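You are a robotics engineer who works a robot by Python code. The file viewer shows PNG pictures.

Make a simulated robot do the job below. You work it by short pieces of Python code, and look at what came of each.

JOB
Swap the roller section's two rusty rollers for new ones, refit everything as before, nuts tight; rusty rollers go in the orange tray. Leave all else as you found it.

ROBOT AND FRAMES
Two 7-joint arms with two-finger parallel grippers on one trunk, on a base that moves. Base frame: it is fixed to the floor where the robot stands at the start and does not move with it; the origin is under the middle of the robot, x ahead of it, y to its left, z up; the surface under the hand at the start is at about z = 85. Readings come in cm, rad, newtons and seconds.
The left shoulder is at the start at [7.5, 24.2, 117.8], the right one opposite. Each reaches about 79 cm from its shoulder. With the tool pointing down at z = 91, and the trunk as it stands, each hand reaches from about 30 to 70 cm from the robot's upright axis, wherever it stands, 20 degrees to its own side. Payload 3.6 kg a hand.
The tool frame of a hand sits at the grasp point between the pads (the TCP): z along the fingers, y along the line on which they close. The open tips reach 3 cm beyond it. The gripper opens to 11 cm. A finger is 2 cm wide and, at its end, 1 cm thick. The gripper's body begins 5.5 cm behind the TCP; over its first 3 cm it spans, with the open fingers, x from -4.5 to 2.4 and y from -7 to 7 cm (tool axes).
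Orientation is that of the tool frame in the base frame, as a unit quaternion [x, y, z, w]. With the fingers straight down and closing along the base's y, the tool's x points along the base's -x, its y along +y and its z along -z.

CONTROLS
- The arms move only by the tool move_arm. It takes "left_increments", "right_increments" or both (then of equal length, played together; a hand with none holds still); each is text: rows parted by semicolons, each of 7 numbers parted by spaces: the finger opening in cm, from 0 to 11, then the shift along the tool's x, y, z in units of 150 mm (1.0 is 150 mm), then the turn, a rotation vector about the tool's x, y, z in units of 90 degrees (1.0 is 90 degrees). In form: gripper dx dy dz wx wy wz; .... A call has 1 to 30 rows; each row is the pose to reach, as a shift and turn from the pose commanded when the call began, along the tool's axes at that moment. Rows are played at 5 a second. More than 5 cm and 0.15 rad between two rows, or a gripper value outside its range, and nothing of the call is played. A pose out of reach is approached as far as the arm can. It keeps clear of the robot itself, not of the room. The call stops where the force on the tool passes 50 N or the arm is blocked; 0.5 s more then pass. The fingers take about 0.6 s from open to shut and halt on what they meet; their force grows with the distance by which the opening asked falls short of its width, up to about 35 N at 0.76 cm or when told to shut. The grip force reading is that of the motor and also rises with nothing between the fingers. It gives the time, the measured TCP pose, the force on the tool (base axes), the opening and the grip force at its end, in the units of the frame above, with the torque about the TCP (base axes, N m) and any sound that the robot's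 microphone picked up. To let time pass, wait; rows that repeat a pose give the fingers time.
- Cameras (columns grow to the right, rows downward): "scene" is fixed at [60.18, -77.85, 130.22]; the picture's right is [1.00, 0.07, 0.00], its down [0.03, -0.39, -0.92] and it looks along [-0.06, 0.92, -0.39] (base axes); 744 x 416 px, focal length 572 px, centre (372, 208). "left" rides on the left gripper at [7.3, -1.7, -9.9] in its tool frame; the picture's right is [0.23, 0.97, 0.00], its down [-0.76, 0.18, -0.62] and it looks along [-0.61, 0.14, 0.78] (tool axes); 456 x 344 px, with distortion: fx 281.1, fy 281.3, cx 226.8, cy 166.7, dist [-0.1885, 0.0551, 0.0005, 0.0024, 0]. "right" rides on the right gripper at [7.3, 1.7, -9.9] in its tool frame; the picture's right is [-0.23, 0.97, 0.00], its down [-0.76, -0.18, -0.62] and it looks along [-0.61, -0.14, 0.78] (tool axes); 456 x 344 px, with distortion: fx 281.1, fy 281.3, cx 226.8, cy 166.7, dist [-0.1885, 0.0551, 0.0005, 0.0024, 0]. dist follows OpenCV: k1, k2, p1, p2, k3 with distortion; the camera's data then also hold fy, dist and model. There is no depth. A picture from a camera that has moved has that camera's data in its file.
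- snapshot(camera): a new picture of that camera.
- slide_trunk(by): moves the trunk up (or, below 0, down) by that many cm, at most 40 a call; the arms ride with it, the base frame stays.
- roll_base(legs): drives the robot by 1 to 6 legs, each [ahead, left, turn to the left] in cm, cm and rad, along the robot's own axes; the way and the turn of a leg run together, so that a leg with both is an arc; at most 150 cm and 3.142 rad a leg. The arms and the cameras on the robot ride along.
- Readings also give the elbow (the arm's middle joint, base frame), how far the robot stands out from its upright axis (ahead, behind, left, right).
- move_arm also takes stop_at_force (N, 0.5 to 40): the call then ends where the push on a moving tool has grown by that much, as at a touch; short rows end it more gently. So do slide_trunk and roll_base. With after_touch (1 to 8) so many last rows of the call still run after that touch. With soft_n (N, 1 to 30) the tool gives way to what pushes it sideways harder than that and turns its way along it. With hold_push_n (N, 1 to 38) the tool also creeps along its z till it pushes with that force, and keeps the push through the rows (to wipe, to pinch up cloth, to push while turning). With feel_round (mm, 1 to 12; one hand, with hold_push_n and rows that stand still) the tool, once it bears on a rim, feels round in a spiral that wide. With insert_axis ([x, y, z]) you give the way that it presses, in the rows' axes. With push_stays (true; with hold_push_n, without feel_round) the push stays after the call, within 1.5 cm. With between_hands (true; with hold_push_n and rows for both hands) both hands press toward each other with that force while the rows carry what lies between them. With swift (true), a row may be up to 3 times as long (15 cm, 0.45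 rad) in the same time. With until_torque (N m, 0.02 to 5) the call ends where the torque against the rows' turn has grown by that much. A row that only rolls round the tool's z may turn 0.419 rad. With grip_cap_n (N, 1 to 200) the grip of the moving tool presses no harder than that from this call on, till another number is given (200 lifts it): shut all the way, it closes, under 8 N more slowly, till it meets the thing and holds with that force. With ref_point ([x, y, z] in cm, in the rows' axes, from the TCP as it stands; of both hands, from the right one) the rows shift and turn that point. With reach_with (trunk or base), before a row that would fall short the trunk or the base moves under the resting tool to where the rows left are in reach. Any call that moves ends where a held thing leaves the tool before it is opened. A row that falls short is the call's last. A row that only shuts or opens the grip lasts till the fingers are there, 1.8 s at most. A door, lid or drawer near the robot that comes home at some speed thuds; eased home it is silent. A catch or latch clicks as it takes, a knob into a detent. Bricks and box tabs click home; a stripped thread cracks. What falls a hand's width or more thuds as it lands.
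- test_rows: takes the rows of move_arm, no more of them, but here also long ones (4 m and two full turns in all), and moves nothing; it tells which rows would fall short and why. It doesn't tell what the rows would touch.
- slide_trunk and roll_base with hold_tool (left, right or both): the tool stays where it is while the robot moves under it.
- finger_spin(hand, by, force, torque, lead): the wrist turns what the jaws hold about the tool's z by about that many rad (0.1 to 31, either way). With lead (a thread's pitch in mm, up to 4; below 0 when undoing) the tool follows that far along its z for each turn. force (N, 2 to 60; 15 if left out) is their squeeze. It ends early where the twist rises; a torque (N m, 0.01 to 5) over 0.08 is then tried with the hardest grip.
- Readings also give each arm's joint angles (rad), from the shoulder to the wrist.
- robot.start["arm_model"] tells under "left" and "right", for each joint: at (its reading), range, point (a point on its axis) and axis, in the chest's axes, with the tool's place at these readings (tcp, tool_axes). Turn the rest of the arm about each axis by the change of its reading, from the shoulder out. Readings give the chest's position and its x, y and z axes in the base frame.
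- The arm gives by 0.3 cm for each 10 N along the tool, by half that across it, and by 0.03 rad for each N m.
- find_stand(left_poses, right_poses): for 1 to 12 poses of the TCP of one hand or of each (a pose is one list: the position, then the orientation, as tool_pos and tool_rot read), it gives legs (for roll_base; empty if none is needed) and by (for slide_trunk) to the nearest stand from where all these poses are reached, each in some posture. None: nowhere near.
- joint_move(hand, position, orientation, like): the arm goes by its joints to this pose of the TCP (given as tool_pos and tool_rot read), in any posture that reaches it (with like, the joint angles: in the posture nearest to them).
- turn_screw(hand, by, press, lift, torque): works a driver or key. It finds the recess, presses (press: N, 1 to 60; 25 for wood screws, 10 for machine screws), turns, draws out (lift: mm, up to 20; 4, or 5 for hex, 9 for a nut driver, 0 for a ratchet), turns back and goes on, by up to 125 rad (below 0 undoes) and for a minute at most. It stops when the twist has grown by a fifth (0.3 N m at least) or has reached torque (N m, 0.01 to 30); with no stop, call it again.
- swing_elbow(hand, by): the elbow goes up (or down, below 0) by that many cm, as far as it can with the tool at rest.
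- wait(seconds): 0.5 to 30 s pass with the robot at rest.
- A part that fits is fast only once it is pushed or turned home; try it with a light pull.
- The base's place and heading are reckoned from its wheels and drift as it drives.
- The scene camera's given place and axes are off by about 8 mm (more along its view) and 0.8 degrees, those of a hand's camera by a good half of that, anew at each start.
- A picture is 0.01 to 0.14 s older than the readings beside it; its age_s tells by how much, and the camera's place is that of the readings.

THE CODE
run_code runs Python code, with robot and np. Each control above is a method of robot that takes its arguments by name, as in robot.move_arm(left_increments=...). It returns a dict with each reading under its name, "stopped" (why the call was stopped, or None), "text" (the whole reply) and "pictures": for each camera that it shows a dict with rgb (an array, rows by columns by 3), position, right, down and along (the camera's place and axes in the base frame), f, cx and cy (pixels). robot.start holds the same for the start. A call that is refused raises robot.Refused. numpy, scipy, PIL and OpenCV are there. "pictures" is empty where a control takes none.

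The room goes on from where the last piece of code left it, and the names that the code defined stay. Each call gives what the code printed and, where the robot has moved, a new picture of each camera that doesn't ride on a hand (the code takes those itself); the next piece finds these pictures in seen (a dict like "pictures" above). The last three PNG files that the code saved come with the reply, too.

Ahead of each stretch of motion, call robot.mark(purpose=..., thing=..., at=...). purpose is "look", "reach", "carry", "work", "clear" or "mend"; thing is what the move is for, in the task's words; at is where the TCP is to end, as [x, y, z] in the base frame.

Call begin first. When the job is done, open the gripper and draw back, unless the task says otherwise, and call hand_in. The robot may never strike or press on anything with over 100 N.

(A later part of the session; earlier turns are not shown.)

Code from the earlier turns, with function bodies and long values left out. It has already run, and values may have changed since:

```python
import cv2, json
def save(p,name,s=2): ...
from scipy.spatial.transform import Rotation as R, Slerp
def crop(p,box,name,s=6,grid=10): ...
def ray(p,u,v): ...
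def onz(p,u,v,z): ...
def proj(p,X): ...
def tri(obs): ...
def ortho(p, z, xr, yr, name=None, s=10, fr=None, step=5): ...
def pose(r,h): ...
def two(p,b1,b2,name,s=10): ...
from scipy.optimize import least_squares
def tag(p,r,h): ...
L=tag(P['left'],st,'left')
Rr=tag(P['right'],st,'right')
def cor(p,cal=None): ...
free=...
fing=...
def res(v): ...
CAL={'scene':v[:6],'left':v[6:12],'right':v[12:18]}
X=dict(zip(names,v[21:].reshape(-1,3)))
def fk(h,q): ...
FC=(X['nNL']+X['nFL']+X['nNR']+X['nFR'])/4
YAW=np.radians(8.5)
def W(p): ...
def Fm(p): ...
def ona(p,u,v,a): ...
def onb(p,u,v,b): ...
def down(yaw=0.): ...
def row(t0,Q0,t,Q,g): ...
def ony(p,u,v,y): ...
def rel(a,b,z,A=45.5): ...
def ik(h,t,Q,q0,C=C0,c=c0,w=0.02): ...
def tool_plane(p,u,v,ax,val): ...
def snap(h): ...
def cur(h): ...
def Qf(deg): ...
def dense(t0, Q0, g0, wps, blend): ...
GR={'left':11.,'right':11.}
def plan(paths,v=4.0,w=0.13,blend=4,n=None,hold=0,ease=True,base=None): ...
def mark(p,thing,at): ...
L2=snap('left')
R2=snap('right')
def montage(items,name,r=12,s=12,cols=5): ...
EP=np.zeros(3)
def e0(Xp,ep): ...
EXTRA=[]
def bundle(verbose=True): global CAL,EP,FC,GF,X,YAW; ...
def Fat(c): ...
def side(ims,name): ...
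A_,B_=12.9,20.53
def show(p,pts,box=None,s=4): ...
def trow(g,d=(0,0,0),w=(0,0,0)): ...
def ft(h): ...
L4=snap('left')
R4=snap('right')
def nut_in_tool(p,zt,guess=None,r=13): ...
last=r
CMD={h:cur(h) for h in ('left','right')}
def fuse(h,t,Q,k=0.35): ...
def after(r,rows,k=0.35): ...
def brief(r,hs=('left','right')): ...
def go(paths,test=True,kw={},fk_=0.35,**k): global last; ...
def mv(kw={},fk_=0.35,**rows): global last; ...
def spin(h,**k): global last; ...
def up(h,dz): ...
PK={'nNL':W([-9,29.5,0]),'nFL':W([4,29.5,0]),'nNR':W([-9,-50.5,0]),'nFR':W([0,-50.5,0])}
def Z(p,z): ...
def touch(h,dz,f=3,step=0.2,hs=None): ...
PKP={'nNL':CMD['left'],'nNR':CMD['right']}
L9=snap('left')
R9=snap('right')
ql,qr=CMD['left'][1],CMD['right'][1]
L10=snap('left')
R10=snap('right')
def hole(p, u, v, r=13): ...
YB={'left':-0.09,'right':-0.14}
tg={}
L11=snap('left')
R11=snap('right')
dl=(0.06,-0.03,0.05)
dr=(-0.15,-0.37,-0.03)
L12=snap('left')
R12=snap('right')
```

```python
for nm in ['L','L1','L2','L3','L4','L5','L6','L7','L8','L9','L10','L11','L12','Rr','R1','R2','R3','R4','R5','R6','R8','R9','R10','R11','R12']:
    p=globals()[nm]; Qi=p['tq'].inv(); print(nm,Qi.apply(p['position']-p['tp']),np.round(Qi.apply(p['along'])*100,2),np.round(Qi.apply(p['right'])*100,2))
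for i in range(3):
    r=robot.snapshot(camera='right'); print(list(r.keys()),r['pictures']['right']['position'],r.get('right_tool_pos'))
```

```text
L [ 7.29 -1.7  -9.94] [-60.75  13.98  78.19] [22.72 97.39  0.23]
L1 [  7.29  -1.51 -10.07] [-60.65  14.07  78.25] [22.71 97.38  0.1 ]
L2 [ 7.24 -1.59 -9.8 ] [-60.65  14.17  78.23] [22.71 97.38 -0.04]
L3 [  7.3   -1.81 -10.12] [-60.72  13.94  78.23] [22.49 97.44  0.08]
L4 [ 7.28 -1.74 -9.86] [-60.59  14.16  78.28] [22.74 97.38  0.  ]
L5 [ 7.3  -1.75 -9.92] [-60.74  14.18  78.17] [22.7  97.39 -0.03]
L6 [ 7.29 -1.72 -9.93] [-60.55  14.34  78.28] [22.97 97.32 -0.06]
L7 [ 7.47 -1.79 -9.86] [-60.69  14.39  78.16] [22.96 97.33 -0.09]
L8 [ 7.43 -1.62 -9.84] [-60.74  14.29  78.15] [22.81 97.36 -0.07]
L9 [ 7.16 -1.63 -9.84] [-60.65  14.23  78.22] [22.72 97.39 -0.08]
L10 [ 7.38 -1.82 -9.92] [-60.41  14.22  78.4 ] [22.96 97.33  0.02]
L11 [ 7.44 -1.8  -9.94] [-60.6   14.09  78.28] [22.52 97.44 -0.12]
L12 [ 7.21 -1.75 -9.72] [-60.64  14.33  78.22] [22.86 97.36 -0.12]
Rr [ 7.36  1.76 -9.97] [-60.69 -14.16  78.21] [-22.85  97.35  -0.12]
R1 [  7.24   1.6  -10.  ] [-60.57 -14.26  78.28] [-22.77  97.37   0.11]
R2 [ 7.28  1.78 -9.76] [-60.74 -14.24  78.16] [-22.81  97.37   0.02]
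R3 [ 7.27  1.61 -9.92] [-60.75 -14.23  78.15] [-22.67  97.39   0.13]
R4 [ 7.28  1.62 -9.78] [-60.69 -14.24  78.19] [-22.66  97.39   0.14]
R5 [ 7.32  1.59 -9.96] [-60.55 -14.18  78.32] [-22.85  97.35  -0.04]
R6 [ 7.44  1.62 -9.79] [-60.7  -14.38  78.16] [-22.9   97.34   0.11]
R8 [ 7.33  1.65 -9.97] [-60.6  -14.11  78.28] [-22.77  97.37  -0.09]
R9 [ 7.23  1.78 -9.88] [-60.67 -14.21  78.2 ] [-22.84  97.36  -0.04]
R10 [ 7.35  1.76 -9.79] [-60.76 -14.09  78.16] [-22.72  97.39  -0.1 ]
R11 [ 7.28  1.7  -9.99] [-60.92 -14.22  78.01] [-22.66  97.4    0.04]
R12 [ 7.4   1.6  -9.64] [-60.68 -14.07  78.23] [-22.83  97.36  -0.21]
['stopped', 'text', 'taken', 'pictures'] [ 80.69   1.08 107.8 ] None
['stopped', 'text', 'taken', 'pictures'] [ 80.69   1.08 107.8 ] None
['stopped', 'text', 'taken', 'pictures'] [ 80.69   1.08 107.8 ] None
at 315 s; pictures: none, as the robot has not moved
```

```python
def mount(h):
    s=1 if h=='left' else -1
    al=np.array([-.6065,s*.1420,.7822]);al/=np.linalg.norm(al); ri=np.array([s*.2279,.9737,0]); ri-=al*(ri@al); ri/=np.linalg.norm(ri)
    return np.array([7.32,-s*1.70,-9.89]),np.array([ri,np.cross(al,ri),al]).T
def refit(p):
    if p['cam']=='scene' or p.get('fit'): return p
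    mp,mM=mount(p['cam']); Qc=R.from_matrix(np.array([p['right'],p['down'],p['along']]).T@mM.T)
    Q=Qc*R.from_rotvec(0.35*(Qc.inv()*p['tq']).as_rotvec()); t=(p['tp']+p['position']-Q.apply(mp))/2
    p['tp'],p['tq']=t,Q; p['position']=t+Q.apply(mp); p['right'],p['down'],p['along']=(Q.as_matrix()@mM).T; p['fit']=True
    return p
for nm in ['L','L1','L2','L3','L4','L5','L6','L7','L8','L9','L10','L11','L12','Rr','R1','R2','R3','R4','R5','R6','R8','R9','R10','R11','R12']: refit(globals()[nm])
def snap(h):
    r=robot.snapshot(camera=h); return refit(tag(r['pictures'][h],last,h))
FING=[(p,((L if h=='left' else Rr)['tp'],(L if h=='left' else Rr)['tq']),0,5.5,sx,sy,o,u,w) for p,h,sx,sy,o,u,w in fing]
FING+=[(p,(p['tp'],p['tq']),1,2.505,sx,sy,0,u,w) for p,sx,sy,u,w in [(L2,1,-1,179.7,93.9),(L2,1,1,280.5,115.3),(L2,-1,1,268.5,146),(R2,1,-1,171.3,120.7),(R2,-1,-1,182.7,148.7),(R2,1,1,268.7,98.7)]]
free['nNL']+=[(L4,226.75,137.0)]; free['nNR']+=[(R4,223.4,141.4)]
free['nFL']+=[(L10,223.78,104.16),(L11,227.9,136.8),(L12,226.8,137.2)]; free['nFR']+=[(R10,227.3,101.2),(R11,216.2,142.9),(R12,223.4,141.0)]
free['boltR']=[(Rr,250,156.7),(R10,239.5,164),(R11,235.3,189.8),(R12,238.7,190.3)]
GRIPPED=[(L4,226.75,137.0),(R4,223.4,141.4),(L12,226.8,137.2),(R12,223.4,141.0)]
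def bundle(verbose=True):
    global CAL,X,EP,FC,YAW,GF,DP
    names=list(free); X0=np.array([X[n] if n in X else tri([(cor(p),u,w) for p,u,w in free[n]])[0] for n in names])
    pics=list({id(p):p for n in names for p,u,w in free[n] if p['cam']!='scene'}.values()); ix={id(p):i for i,p in enumerate(pics)}; NP=len(pics)
    def parts(v):
        cal={'scene':v[:6],'left':v[6:12],'right':v[12:18]}; g=v[18:21]; ep=v[21:24]; dp=v[24:24+3*NP].reshape(-1,3); XX=dict(zip(names,v[24+3*NP:].reshape(-1,3)))
        r=[v[:3]/[.5,.5,.8],v[3:6]/.01,v[6:9]/.3,v[9:12]/.006,v[12:15]/.3,v[15:18]/.006,g/[.05,.1,.1],ep/[.5,.5,.005],dp.ravel()/.055]; lab={}; cc={}
        def C(p):
            if id(p) not in cc: cc[id(p)]=cor(p,cal)
            return cc[id(p)]
        for n in names:
            for k,(p,u,w) in enumerate(free[n]):
                Y=e0(XX[n],ep) if (p['epoch']==0 or p['cam']=='scene') else XX[n]
                if p['cam']!='scene': Y=Y-dp[ix[id(p)]]
                e=proj(C(p),Y)-[u,w]; r.append(e/.45); lab[n,k]=e
        for k,(p,(t,Q),epo,hg,sx,sy,o,u,w) in enumerate(FING):
            e=proj(C(p),t+Q.apply([sx*(1+g[0]),sy*(hg+g[1]+o),3+g[2]]))-[u,w]; r.append(e/.5); lab['f',k]=e
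        for k,(p,u,w) in enumerate(GRIPPED):
            o,d=ray(C(p),u,w); Y=o+d*(XX['nNL'][2]-o[2])/d[2]; r.append([p['tq'].inv().apply(Y-p['tp'])[1]/.03])
        r.append(np.array([XX['nNL'][2]-XX['nFL'][2],XX['nNL'][2]-XX['nNR'][2],XX['nNL'][2]-XX['nFR'][2],XX['yp1'][2]-XX['yp2'][2]])/.04)
        r.append((XX['nNL']-XX['nFL']-XX['nNR']+XX['nFR'])[:2]/.04)
        e1=XX['nFL']-XX['nNL'];e2=XX['nNL']-XX['nNR']; r.append([e1@e2/41/.04,(XX['fb'][2]-85)/.2])
        for f in EXTRA: r.append(np.atleast_1d(f(XX)))
        return np.concatenate(r),lab
    sol=least_squares(lambda v:parts(v)[0],np.r_[CAL['scene'],CAL['left'],CAL['right'],0,0,0,EP,np.zeros(3*NP),X0.ravel()],max_nfev=8); v=sol.x
    CAL={'scene':v[:6],'left':v[6:12],'right':v[12:18]}; EP=v[21:24]; GF=v[18:21]; X=dict(zip(names,v[24+3*NP:].reshape(-1,3))); DP=v[24:24+3*NP].reshape(-1,3)
    cov=np.linalg.inv(sol.jac.T@sol.jac); sd=np.sqrt(np.diag(cov))[24+3*NP:].reshape(-1,3)
    FC=(X['nNL']+X['nFL']+X['nNR']+X['nFR'])/4; FC[2]=0; e2=X['nNL']-X['nNR']+X['nFL']-X['nFR']; YAW=np.arctan2(-e2[0],e2[1])
    print('cost',sol.cost,{k:(c[:3],np.degrees(c[3:])) for k,c in CAL.items()},GF,'ep',EP[:2],np.degrees(EP[2]),'FC',FC,np.degrees(YAW),'dp rms',DP.std(0))
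    if verbose:
        for n,s in zip(names,sd): print(n,X[n],Fm(X[n]),s)
    print({k:e for k,e in parts(v)[1].items() if np.linalg.norm(e)>0.8})
bundle()
for p in (L4,L12,R4,R12): print(nut_in_tool(p,p['tp'][2]-X['nNL'][2]))
for p in (L9,R9): print(nut_in_tool(p,2.0))
mark('work','far left nut',W([A_,B_,99.3]))
r=spin('left',by=-31,force=18,torque=1.0,lead=-1.0)
```

```text
cost 26.791217494908107 {'scene': (array([ 0.22,  0.26, -0.65]), array([ 0.8 ,  0.42, -0.52])), 'left': (array([-0.12,  0.12,  0.29]), array([-0.32,  0.4 ,  0.11])), 'right': (array([ 0.19,  0.08, -0.1 ]), array([0.17, 0.06, 0.22]))} [-0.02  0.1  -0.  ] ep [-0.1   0.14] 0.2670332381616331 FC [57.8  17.19  0.  ] 8.263773248376067 dp rms [0.03 0.03 0.03]
nNL [42.07 35.65 96.44] [-12.91  20.53  96.44] [0.03 0.04 0.09]
nFL [67.64 39.33 96.46] [12.91 20.5  96.46] [0.03 0.03 0.09]
nNR [47.97 -4.96 96.43] [-12.91 -20.5   96.43] [0.03 0.03 0.09]
k1 [47.25 -7.48 93.72] [-13.99 -22.9   93.72] [0.06 0.06 0.11]
k2 [49.39 -7.15 93.68] [-11.82 -22.87  93.68] [0.06 0.07 0.11]
fb [47.17 -7.52 85.02] [-14.08 -22.92  85.02] [0.07 0.07 0.11]
red [60.77 -3.11 97.34] [  0.02 -20.51  97.34] [0.06 0.05 0.1 ]
ax1 [ 48.63 -17.11  88.67] [-14.01 -32.63  88.67] [0.05 0.06 0.11]
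yp1 [46.49 36.28 98.6 ] [-8.45 20.53 98.6 ] [0.06 0.07 0.12]
yp2 [63.22 38.74 98.61] [ 8.46 20.55 98.61] [0.09 0.09 0.12]
nFR [73.53 -1.29 96.44] [ 12.91 -20.54  96.44] [0.03 0.03 0.09]
boltL [54.26 41.14 85.79] [-0.06 24.21 85.79] [0.11 0.05 0.25]
boltR [61.25 -6.78 85.63] [ -0.04 -24.21  85.63] [0.06 0.04 0.12]
{('ax1', 1): array([-0.14, -0.98]), ('f', 19): array([-0.03,  0.93])}
(array([-0.06, -0.  ,  1.56]), array([226.7 , 137.18,  15.22,  17.61]))
(array([-0.08,  0.01,  1.59]), array([226.79, 137.24,  15.28,  17.28]))
(array([-0.1 ,  0.  ,  1.59]), array([223.44, 141.53,  13.98,  15.99]))
(array([-0.05,  0.03,  1.57]), array([223.86, 140.82,  13.9 ,  15.17]))
(array([0.07, 0.01, 2.  ]), array([227.39, 130.28,  15.15,  17.71]))
(array([-0.14, -0.05,  2.  ]), array([222.66, 138.01,  13.67,  16.37]))
left F [12.89 20.51 98.55] cmd [12.89 20.51 98.55] ypr [103.08   0.38   0.26] f [ 0.91 -0.03 -0.2 ] m [-0.02, 0.0, 0.01] g 4.44 0.1 q [1.934, 0.492, -1.943, 1.265, 2.33, -1.649, 3.011]
stopped: None ['time: 384.2', 'fingers rolled: -18.675', 'strokes: 7'] chest z 117.98
at 384 s; pictures: scene
```

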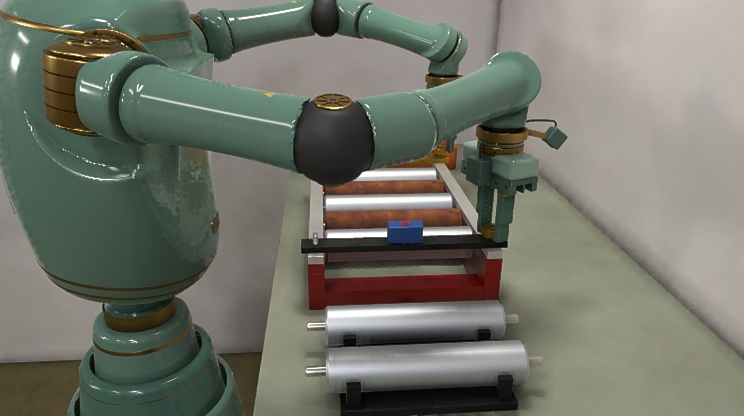

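```python
r=spin('left',by=-31,force=15,torque=1.0,lead=-1.0)
L13=snap('left'); side([show(L13,[],(165,90,305,215),5)],'a.png'); print(nut_in_tool(L13,1.8))
```

```text
left F [12.94 20.46 99.32] cmd [12.94 20.46 99.32] ypr [103.5    0.48  -0.09] f [ 0.51 -0.68 -0.1 ] m [-0.02, -0.04, 0.02] g 2.83 13.1 q [1.957, 0.49, -1.953, 1.264, 2.358, -1.66, 3.012]
stopped: it has come off its thread and is still held ['time: 437.4', 'fingers rolled: -12.566', 'strokes: 5', 'stopped: it has come off its thread and is still held'] chest z 117.79
(array([0.08, 0.  , 1.8 ]), array([227.38, 132.2 ,  15.33,  17.61]))
at 437 s; pictures: scene, a.png
```

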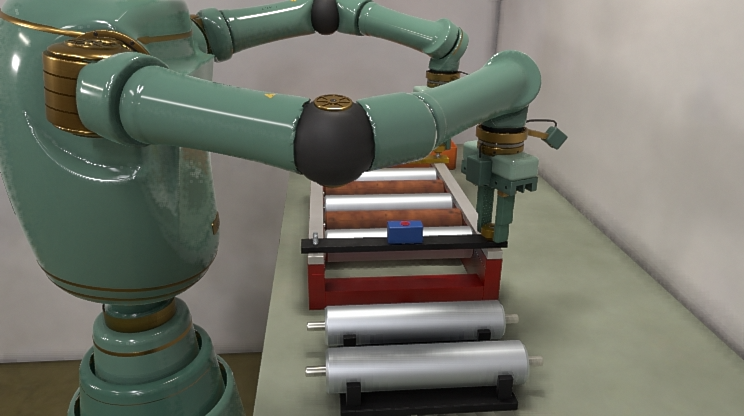

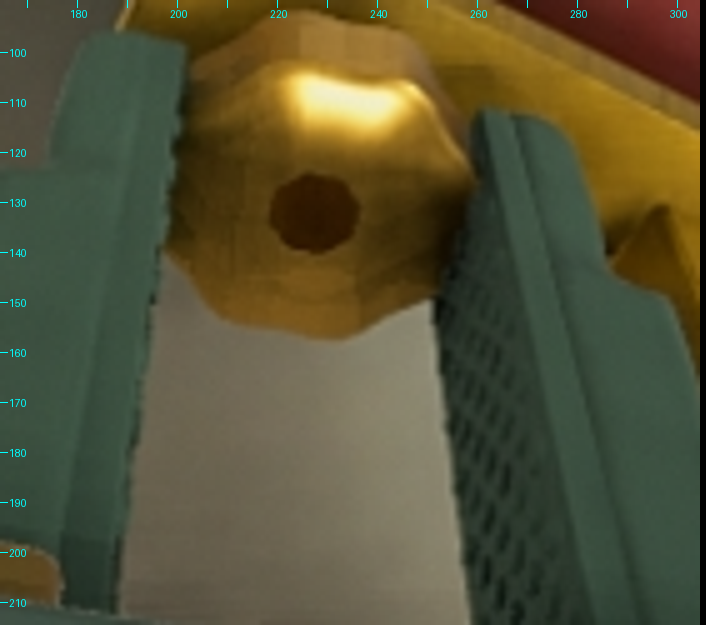

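```python
mark('work','far right nut',W([A_,-B_,99.3]))
r=spin('right',by=-31,force=18,torque=1.0,lead=-1.0)
if not r['stopped']: r=spin('right',by=-31,force=15,torque=1.0,lead=-1.0)
R13=snap('right'); side([show(R13,[],(150,90,290,215),5)],'a.png'); print(nut_in_tool(R13,1.8))
```

```text
right F [ 12.93 -20.72  98.55] cmd [ 12.93 -20.72  98.55] ypr [-16.99   0.75   0.75] f [-0.53 -0.83  0.4 ] m [0.03, 0.03, -0.01] g 4.41 0.1 q [1.929, 0.517, -1.932, 1.265, -1.801, 1.651, -2.653]
stopped: None ['time: 506.5', 'fingers rolled: -18.151', 'strokes: 7'] chest z 117.79
right F [ 12.85 -20.54  99.27] cmd [ 12.85 -20.54  99.27] ypr [-16.53   0.1    0.24] f [ 0.42 -0.57 -1.3 ] m [-0.02, -0.01, 0.01] g 2.88 13.2 q [1.962, 0.51, -1.963, 1.278, -1.777, 1.635, -2.646]
stopped: it has come off its thread and is still held ['time: 547.8', 'fingers rolled: -9.425', 'strokes: 4', 'stopped: it has come off its thread and is still held'] chest z 117.79
(array([-0.03, -0.02,  1.8 ]), array([222.68, 138.27,  13.47,  16.19]))
at 548 s; pictures: scene, a.png
```

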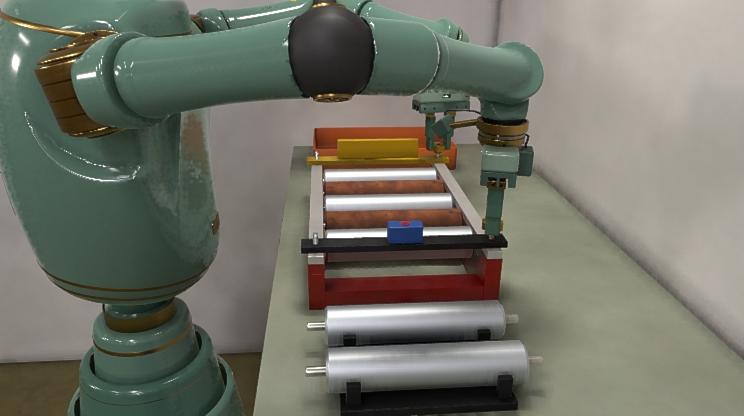

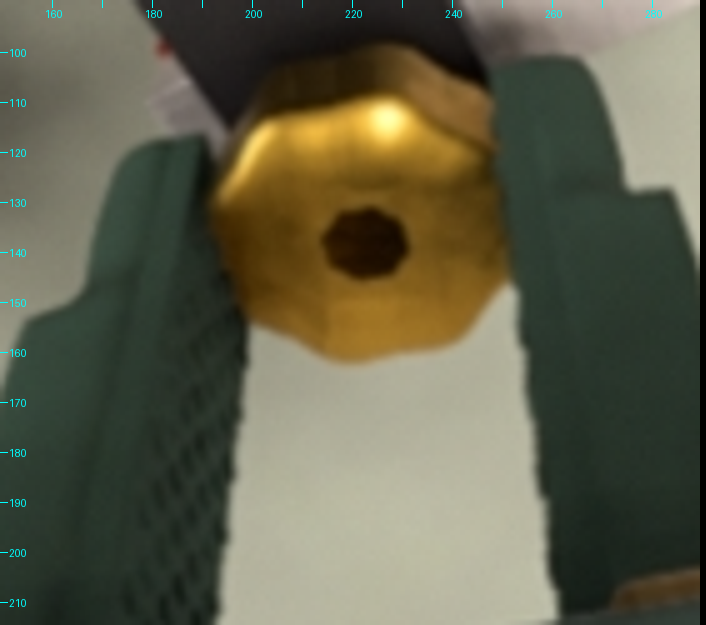

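```python
GR['left']=2.3;GR['right']=2.3
PK['nFL']=W([6,29.5,0]);PK['nFR']=W([1,-50.5,0])
mark('carry','far nuts',Z(PK['nFL'],88.6))
ql,qr=CMD['left'][1],CMD['right'][1]
r=go({'left':[(up('left',1.6),ql,None),(up('left',3.4),None,None),(Z(PK['nFL'],102.7),None,None),(Z(PK['nFL'],95),Qf(0),None),(Z(PK['nFL'],89.2),None,None)],
      'right':[(up('right',1.6),qr,None),(up('right',3.2),None,None),(Z(PK['nFR'],102.0),None,None),(Z(PK['nFR'],94),Qf(-135),None),(Z(PK['nFR'],89.1),None,None)]},v=3.2,blend=5)
r=touch('left',1.2); r=touch('right',1.2)
PKP['nFL']=CMD['left'];PKP['nFR']=CMD['right']
L14=snap('left');R14=snap('right')
side([show(L14,[],None,2),show(R14,[],None,2)],'a.png')
```

```text
20 rows
left F [ 5.76 29.75 89.16] cmd [ 5.92 29.59 89.19] ypr [-0.   -0.1   0.24] f [ 0.24  0.27 -0.7 ] m [-0.05, -0.04, 0.04] g 2.82 21.5 q [1.557, 0.883, -1.627, 1.616, 1.953, -1.667, 1.253]
right F [  0.87 -50.42  88.91] cmd [  0.95 -50.47  89.03] ypr [-134.88   -0.05    0.15] f [-0.38  0.16 -0.3 ] m [0.0, -0.03, 0.01] g 2.83 20.5 q [1.847, 1.243, -2.053, 1.45, -1.892, 1.433, -1.018]
stopped: None ['time: 552.2'] chest z 118.02
left F [ 5.95 29.6  88.67] cmd [ 5.95 29.6  88.67] ypr [-0.   -0.1   0.24] f [ 0.78  0.49 -0.4 ] m [0.0, 0.04, 0.01] g 2.82 20.9 q [1.543, 0.873, -1.625, 1.602, 1.939, -1.653, 1.244]
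stopped: stopped in row 5 (left hand): the force on the tool changed by as much as was asked; the commanded pose now lies on the row's line, as far along as the tool got ['time: 553.8', "stopped in row 5 (left hand): the force on the tool changed by as much as was asked; the commanded pose now lies on the row's line, as far along as the tool got"] chest z 118.02
right F [  0.87 -50.37  88.53] cmd [  0.87 -50.37  88.53] ypr [-134.88   -0.05    0.15] f [-0.17  0.23  0.  ] m [0.01, 0.04, -0.04] g 2.83 19.8 q [1.834, 1.237, -2.051, 1.443, -1.887, 1.421, -1.018]
stopped: stopped in row 4 (right hand): the force on the tool changed by as much as was asked; the commanded pose now lies on the row's line, as far along as the tool got ['time: 555.1', "stopped in row 4 (right hand): the force on the tool changed by as much as was asked; the commanded pose now lies on the row's line, as far along as the tool got"] chest z 118.02
at 555 s; pictures: scene, a.png
```

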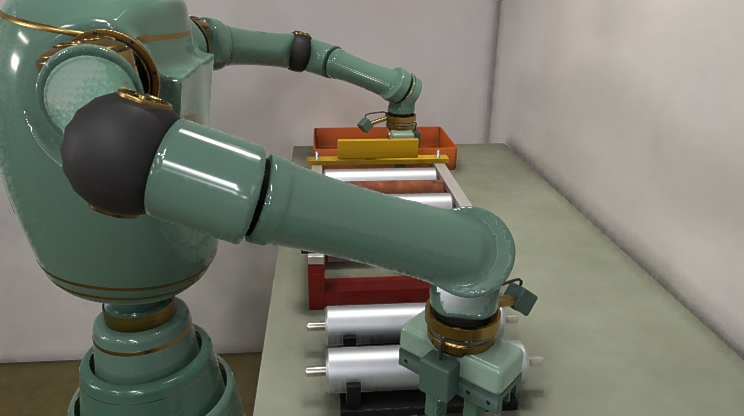

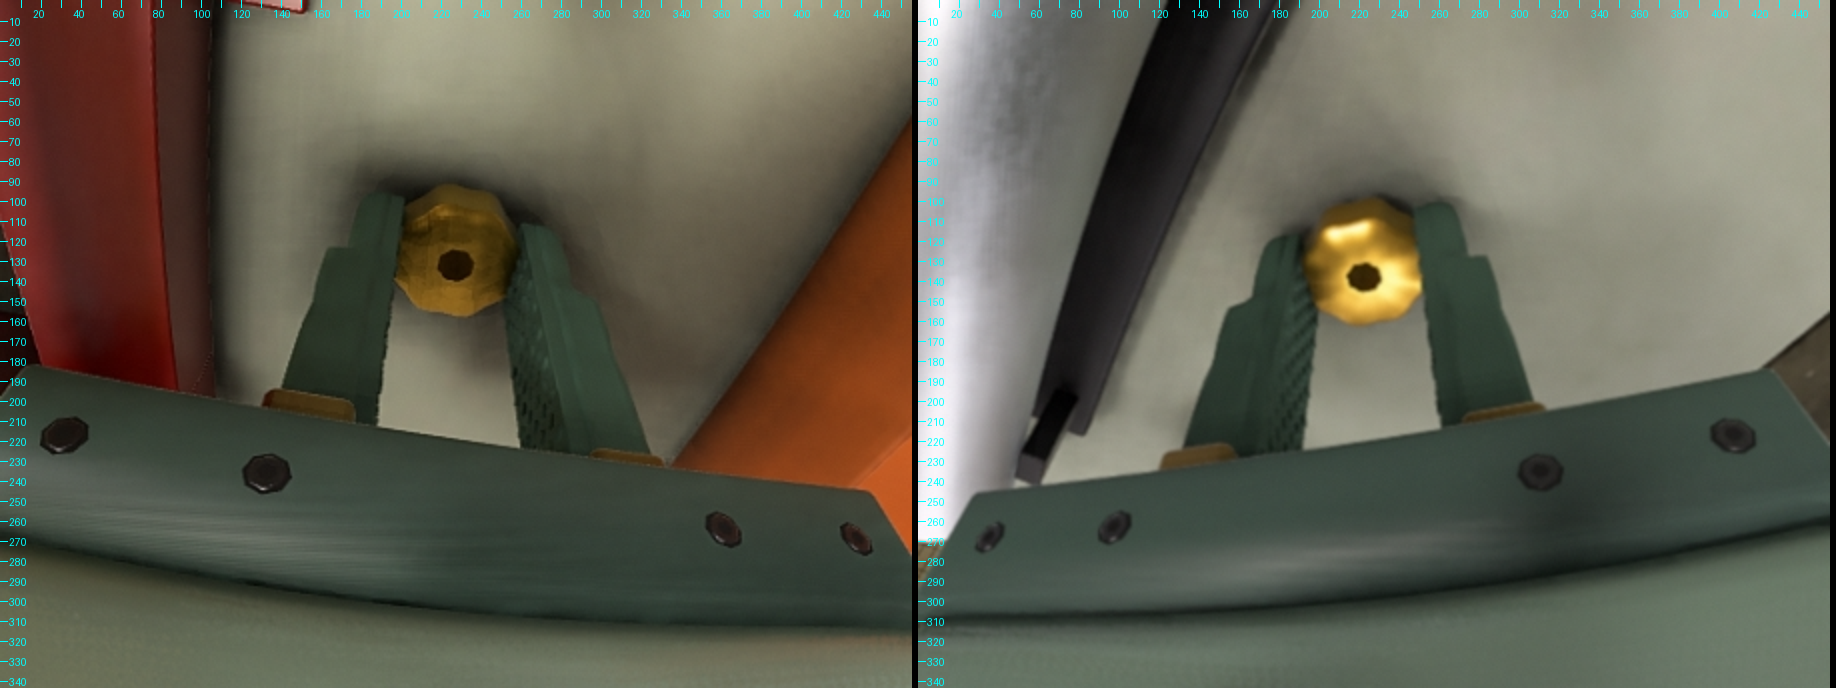

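```python
mark('clear','far nuts',CMD['left'][0])
r=mv(left=[trow(4.4),trow(4.4)],right=[trow(4.4),trow(4.4)])
L15=snap('left');R15=snap('right')
A_,B_=12.91,20.52
mark('reach','cross bars',W([0,B_,98.3]))
ql,qr=CMD['left'][1],CMD['right'][1]
r=go({'left':[(up('left',3),ql,None),(W([4,29.0,106]),None,None),(W([0,B_,106]),Qf(0),3.2),(W([0,B_,103]),None,None)],
      'right':[(up('right',3),qr,None),(W([1,-47,105]),None,None),(W([0,-B_,105]),Qf(-180),4.4),(W([0,-B_,102]),None,None)]},v=3.8,blend=5)
L16=snap('left');R16=snap('right');S16=snap('scene')
side([show(L16,[],None,2),show(R16,[],None,2)],'a.png')
side([ortho(cor(L16),98.6,(-10,10),(15.5,25.5),None,45,fr=W,step=1),ortho(cor(R16),97.33,(-10,10),(-25.5,-15.5),None,45,fr=W,step=1),ortho(cor(R16),94.7,(-16,4),(-25.5,-15.5),None,45,fr=W,step=1)],'b.png')
```

```text
left F [ 5.97 29.61 88.68] cmd [ 5.96 29.6  88.67] ypr [-0.   -0.1   0.24] f [ 0.92  0.07 -0.8 ] m [-0.02, -0.01, 0.01] g 4.41 0.2 q [1.543, 0.873, -1.625, 1.6, 1.941, -1.653, 1.243]
right F [  0.84 -50.38  88.53] cmd [  0.86 -50.38  88.53] ypr [-134.88   -0.05    0.15] f [-0.34  0.45 -0.2 ] m [0.01, 0.02, 0.0] g 4.41 0.0 q [1.834, 1.237, -2.051, 1.442, -1.887, 1.422, -1.018]
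stopped: None ['time: 555.9'] chest z 118.02
14 rows
left F [ -0.2  20.5 103.2] cmd [ -0.07  20.51 103.07] ypr [ 0.11 -0.23  0.02] f [-0.33 -0.15 -0.3 ] m [-0.02, 0.0, 0.01] g 3.24 0.1 q [1.92, 0.808, -1.665, 1.934, 2.32, -1.904, 1.735]
right F [  0.08 -20.68 101.84] cmd [  0.03 -20.58 101.94] ypr [179.88   0.22  -0.13] f [-0.2   0.03  0.7 ] m [0.01, 0.03, 0.0] g 4.41 0.0 q [1.957, 0.822, -1.754, 1.927, -1.998, 1.819, 0.515]
stopped: None ['time: 559.1'] chest z 117.81
at 559 s; pictures: scene, a.png, b.png
```

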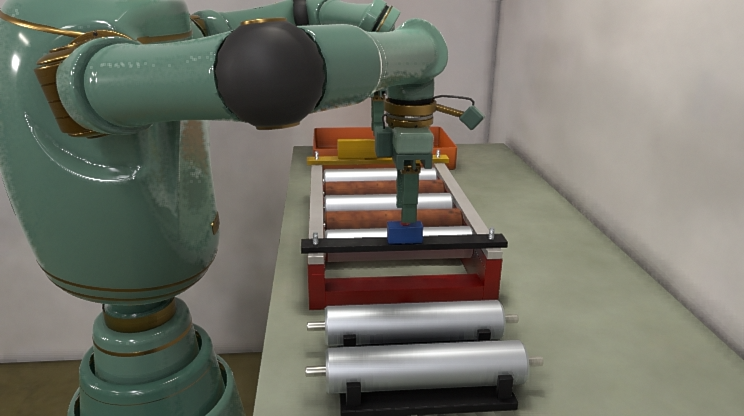

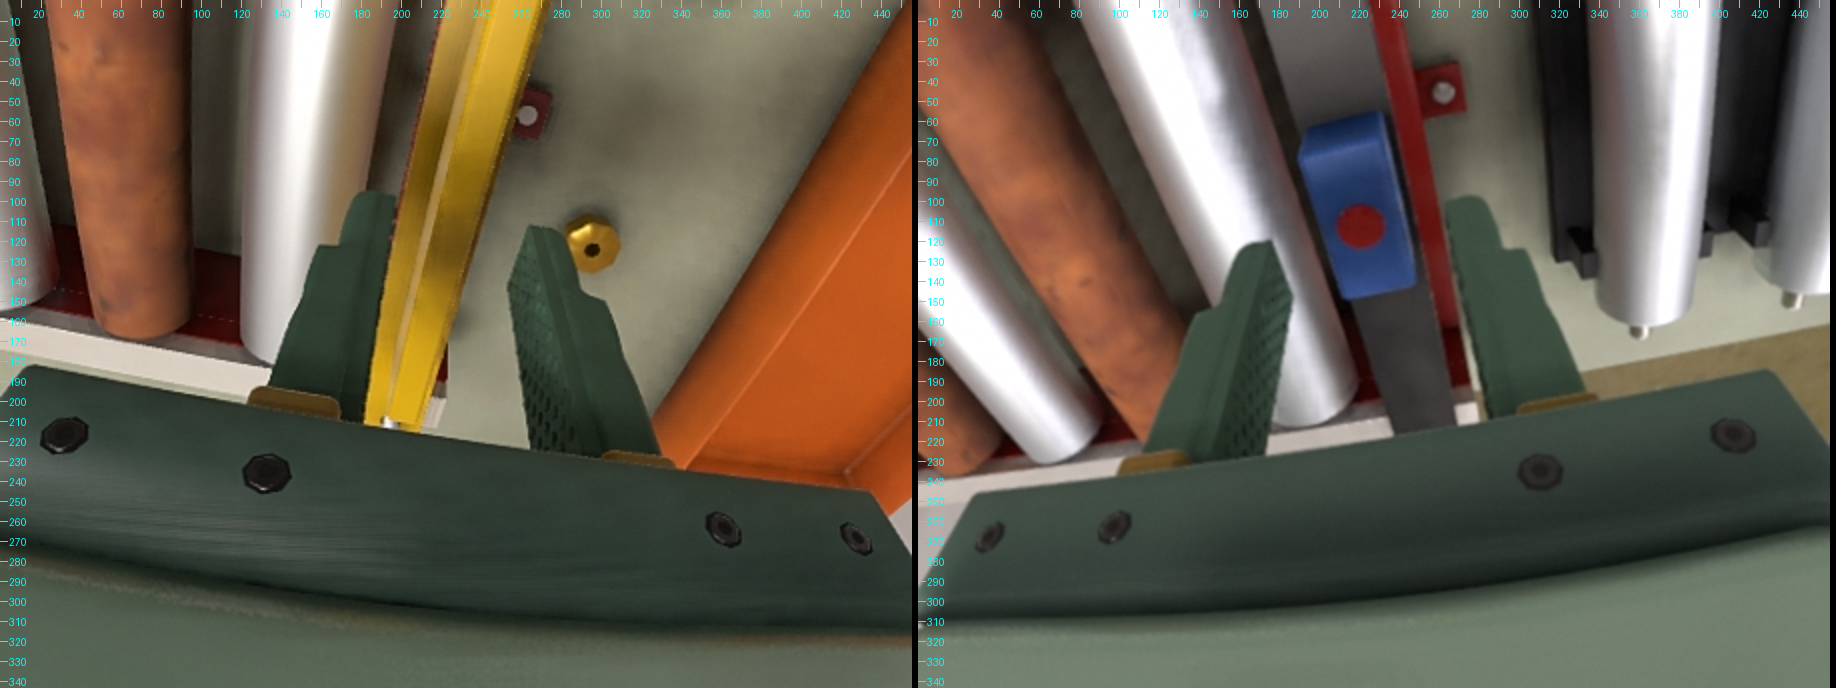

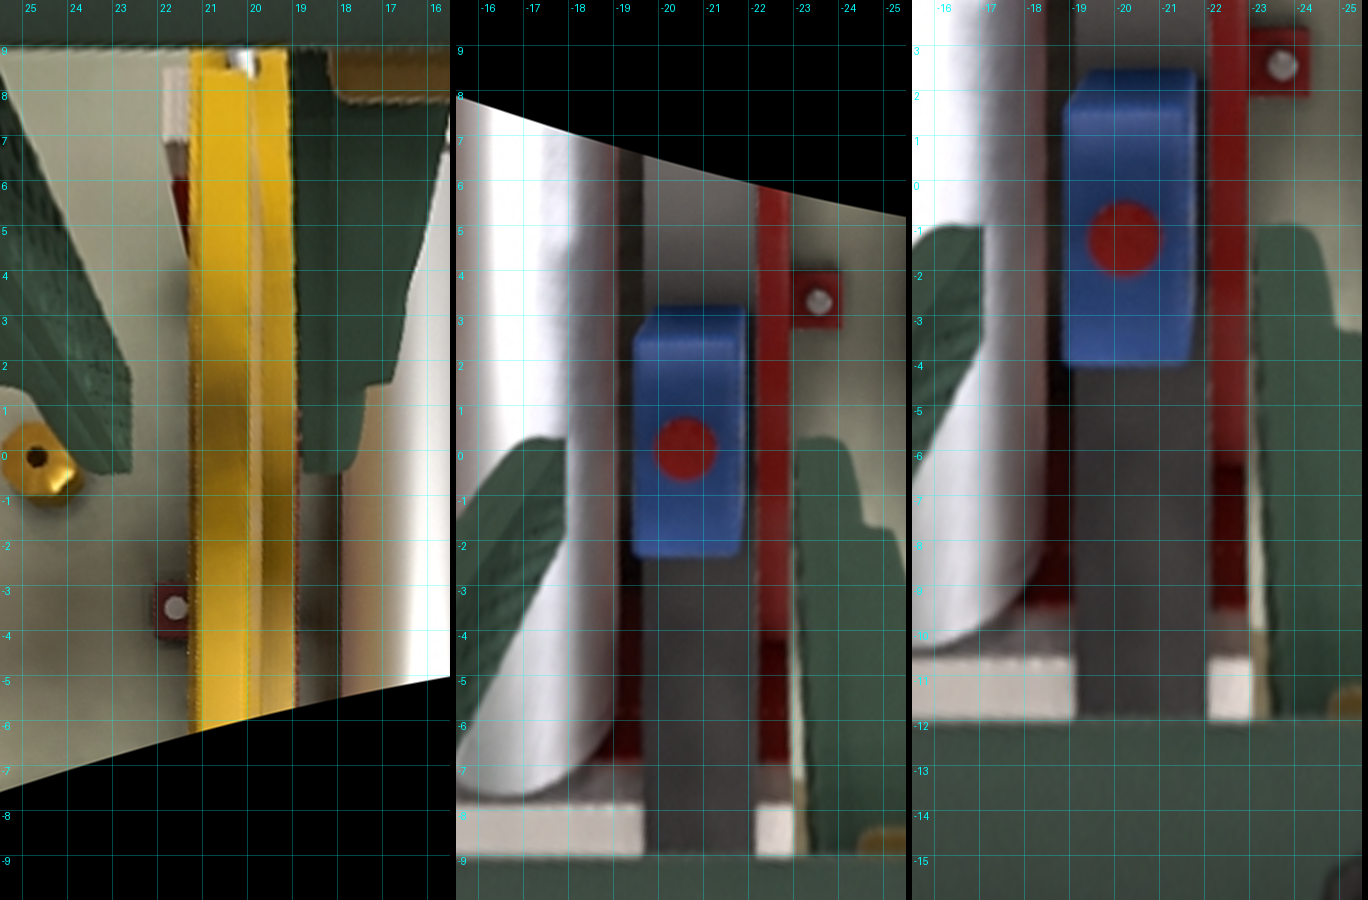

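```python
r=go({'left':[(W([0,B_,100.5]),Qf(0),2.6),(W([0,B_,98.2]),None,None)],'right':[(W([0,-B_,100.0]),Qf(-180),4.0),(W([0,-B_,98.05]),None,None)]},v=1.8)
r=mv(left=[trow(0),trow(0),trow(0)],right=[trow(0),trow(0),trow(0)])
L17=snap('left');R17=snap('right');S17=snap('scene')
print(Fm(L17['tp']),Fm(R17['tp']))
side([show(L17,[],None,2),show(R17,[],None,2)],'a.png')
```

```text
5 rows
left F [-0.04 20.48 98.19] cmd [-0.01 20.51 98.2 ] ypr [0.11 0.12 0.11] f [ 0.13 -0.52  0.7 ] m [0.0, 0.0, -0.03] g 2.58 0.0 q [1.805, 0.81, -1.677, 1.93, 2.176, -1.824, 1.693]
right F [ -0.06 -20.65  98.08] cmd [ -0.02 -20.57  98.06] ypr [179.88  -0.23   0.02] f [ 0.73 -0.51  0.1 ] m [0.0, -0.02, -0.04] g 4.01 0.1 q [1.874, 0.824, -1.772, 1.939, -2.049, 1.744, 0.564]
stopped: None ['time: 560.6'] chest z 117.81
left F [-0.09 20.48 98.18] cmd [-0.04 20.5  98.19] ypr [-0.    0.12  0.11] f [ 0.06 -0.31  0.5 ] m [-0.03, -0.01, -0.06] g 1.16 35.7 q [1.803, 0.81, -1.676, 1.932, 2.176, -1.822, 1.693]
right F [ -0.03 -20.62  98.09] cmd [ -0.02 -20.58  98.07] ypr [179.88  -0.23   0.02] f [0.02 2.22 1.6 ] m [-0.04, -0.03, 0.02] g 2.33 34.7 q [1.874, 0.824, -1.772, 1.937, -2.049, 1.742, 0.564]
stopped: None ['time: 561.6'] chest z 117.81
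[-0.12 20.56 98.24] [  0.02 -20.63  98.09]
at 562 s; pictures: scene, a.png
```

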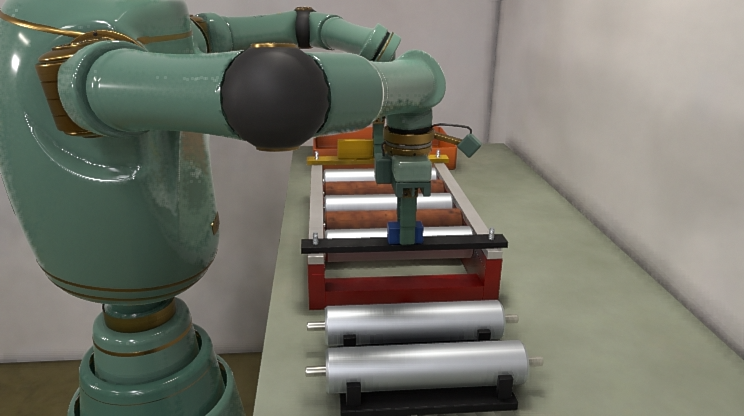

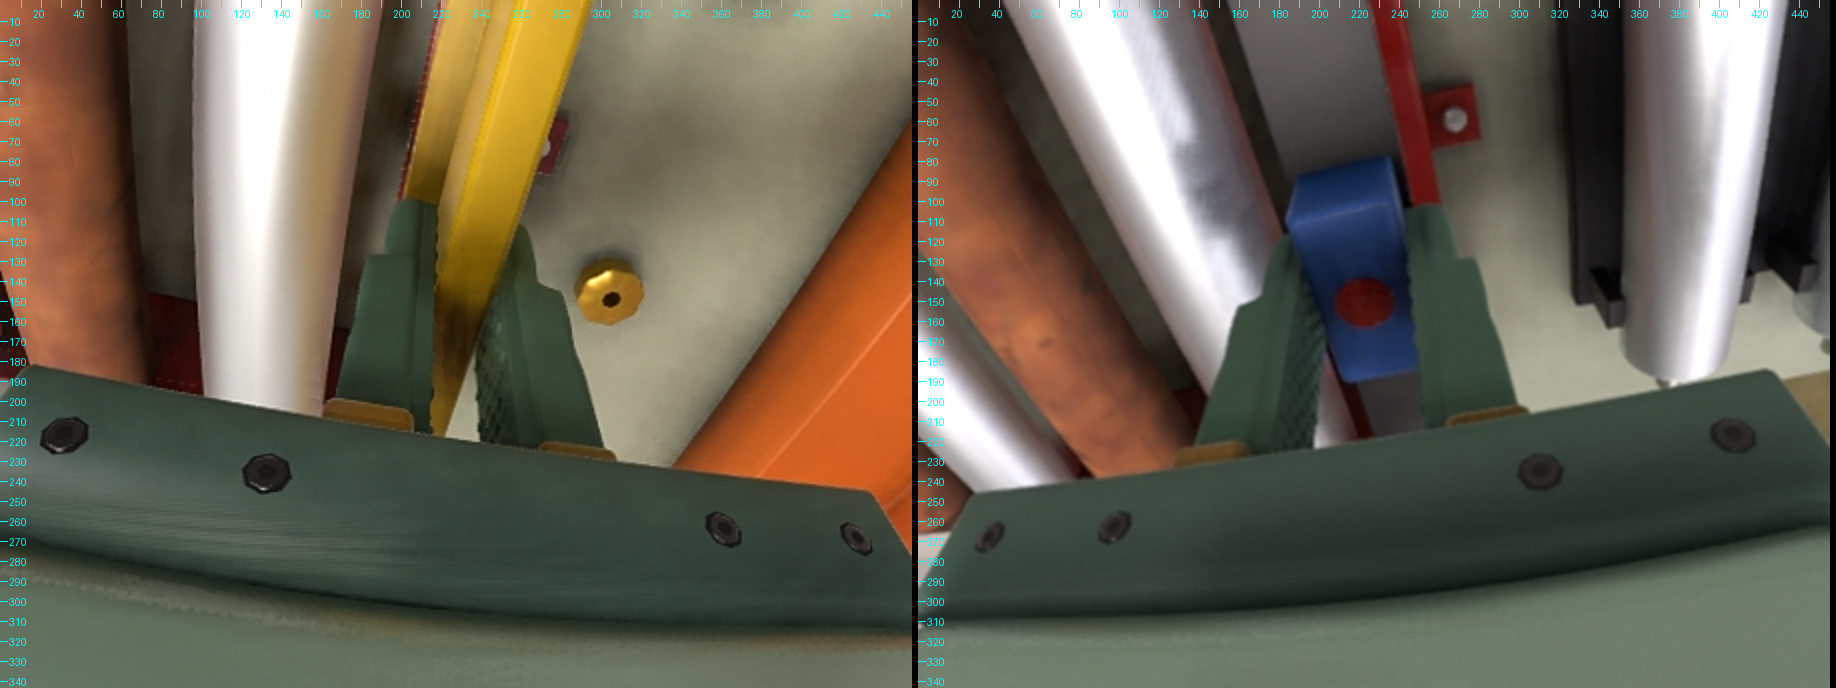

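```python
BAR={h:CMD[h] for h in CMD}; BARm={'left':(L17['tp'],L17['tq']),'right':(R17['tp'],R17['tq'])}
mark('carry','cross bars',W([0,35,89.5]))
r=go({h:[(up(h,3.6),None,None)] for h in CMD},v=0.6,kw=dict(stop_at_force=15))
L18=snap('left');R18=snap('right');S18=snap('scene')
side([show(L18,[],None,2),show(R18,[],None,2)],'a.png')
show(S18,[],(290,115,520,275),6).save('b.png')
```

```text
9 rows
left F [  0.16  20.45 101.79] cmd [  0.03  20.48 101.79] ypr [ 0.11  0.11 -0.01] f [ 0.2  -0.03 -4.8 ] m [0.0, 0.02, 0.01] g 1.16 34.7 q [1.892, 0.805, -1.674, 1.925, 2.286, -1.881, 1.717]
right F [  0.12 -20.4  101.37] cmd [  0.03 -20.52 101.57] ypr [179.88  -0.12  -0.11] f [ 0.76 -0.31 -1.9 ] m [0.02, 0.0, -0.02] g 2.33 34.8 q [1.946, 0.822, -1.749, 1.934, -2.011, 1.817, 0.524]
stopped: None ['time: 563.9'] chest z 117.8
at 564 s; pictures: scene, a.png, b.png
```

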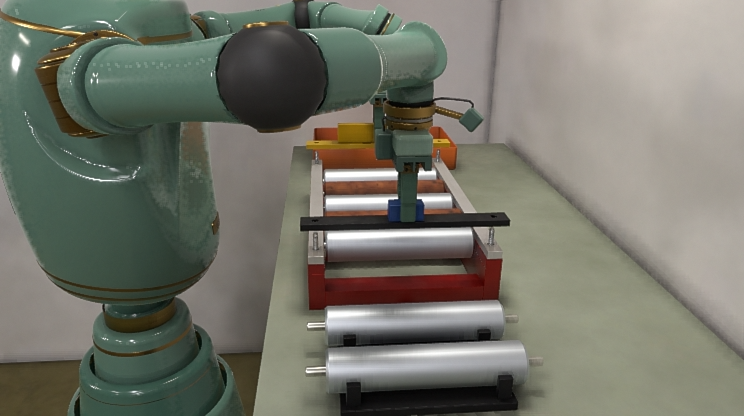

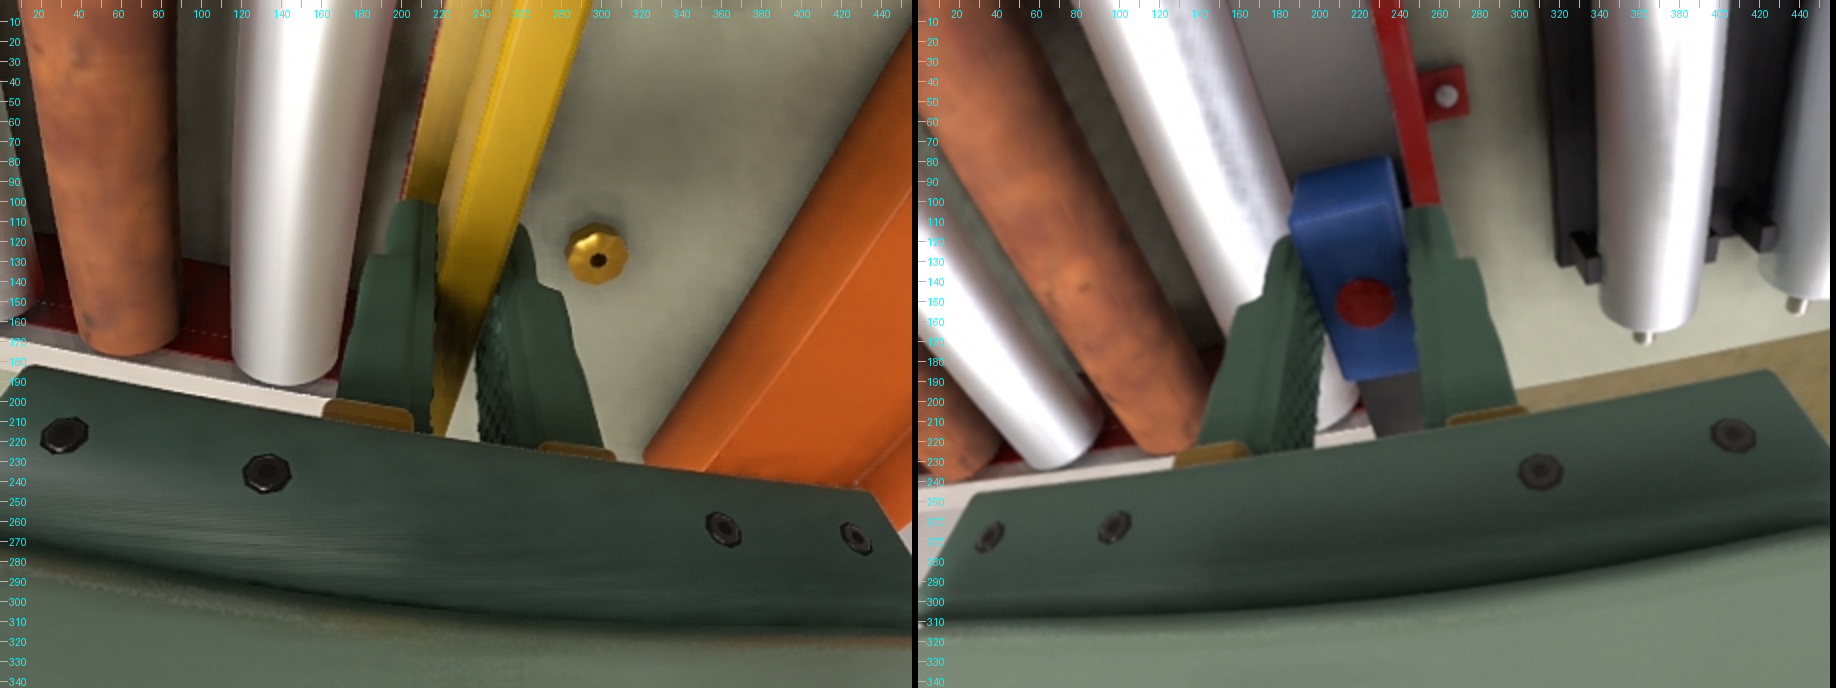

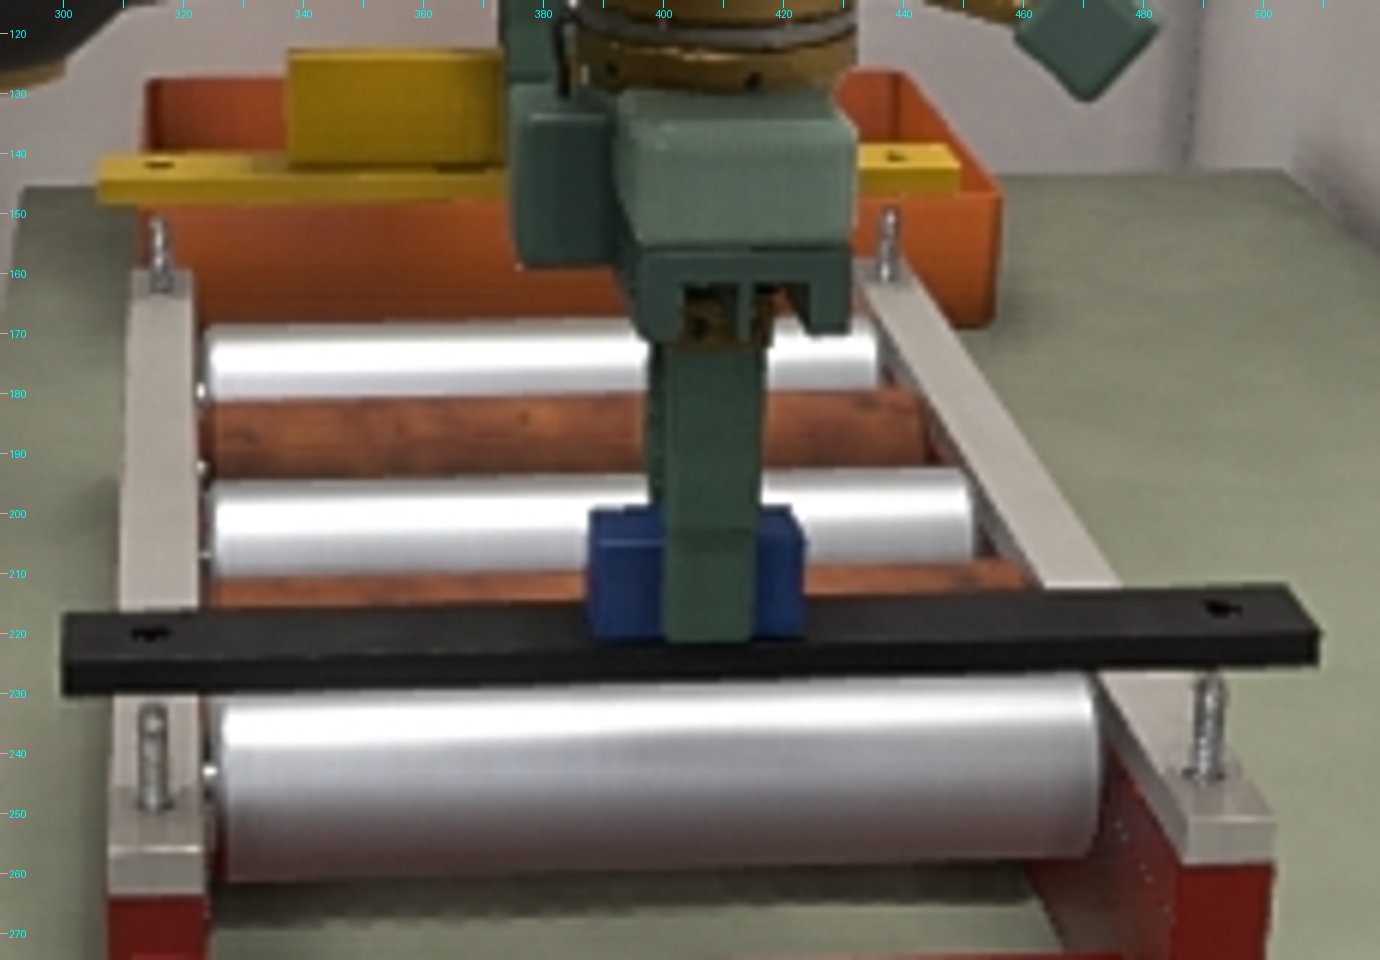

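```python
r=go({'left':[(W([0,23,102.5]),None,None),(W([0,35,102.5]),Qf(0),None),(W([0,35,90.1]),None,None)],
      'right':[(W([0,-24,102.5]),None,None),(W([0,-56.5,102.0]),Qf(-180),None),(W([0,-56.5,90.0]),None,None)]},v=3.0,blend=6)
r=touch('left',1.3); r=touch('right',1.3)
PKP['yellow']=CMD['left'];PKP['black']=CMD['right']
L19=snap('left');R19=snap('right')
side([show(L19,[],None,2),show(R19,[],None,2)],'a.png')
```

```text
18 rows
left F [ 0.11 35.15 89.86] cmd [ 0.04 35.05 90.02] ypr [0.11 0.12 0.11] f [ 0.17  0.48 -4.7 ] m [0.02, -0.02, -0.01] g 1.16 35.2 q [1.58, 1.131, -1.656, 1.84, 1.946, -1.649, 1.222]
right F [  0.05 -56.43  90.17] cmd [  0.02 -56.47  90.06] ypr [179.88   0.02   0.23] f [ 0.41  0.75 -0.6 ] m [-0.01, 0.01, 0.05] g 2.33 34.9 q [1.847, 1.29, -2.014, 1.3, -1.88, 1.499, -0.456]
stopped: None ['time: 567.8'] chest z 117.68
left F [-0.02 35.02 89.67] cmd [-0.02 35.02 89.67] ypr [0.11 0.12 0.11] f [ 0.58  0.52 -3.5 ] m [-0.03, -0.09, -0.01] g 1.16 34.6 q [1.571, 1.131, -1.656, 1.838, 1.934, -1.639, 1.218]
stopped: stopped in row 4 (left hand): the force on the tool changed by as much as was asked; the commanded pose now lies on the row's line, as far along as the tool got ['time: 569.2', "stopped in row 4 (left hand): the force on the tool changed by as much as was asked; the commanded pose now lies on the row's line, as far along as the tool got"] chest z 117.69
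right F [  0.03 -56.42  90.18] cmd [  0.03 -56.42  90.18] ypr [179.88  -0.11   0.12] f [-0.21 -0.78 -0.3 ] m [-0.01, -0.13, 0.0] g 2.32 34.8 q [1.847, 1.292, -2.012, 1.304, -1.881, 1.499, -0.454]
stopped: stopped in row 2 (right hand): the force on the tool changed by as much as was asked; the commanded pose now lies on the row's line, as far along as the tool got ['time: 570.2', "stopped in row 2 (right hand): the force on the tool changed by as much as was asked; the commanded pose now lies on the row's line, as far along as the tool got"] chest z 117.68
at 570 s; pictures: scene, a.png
```

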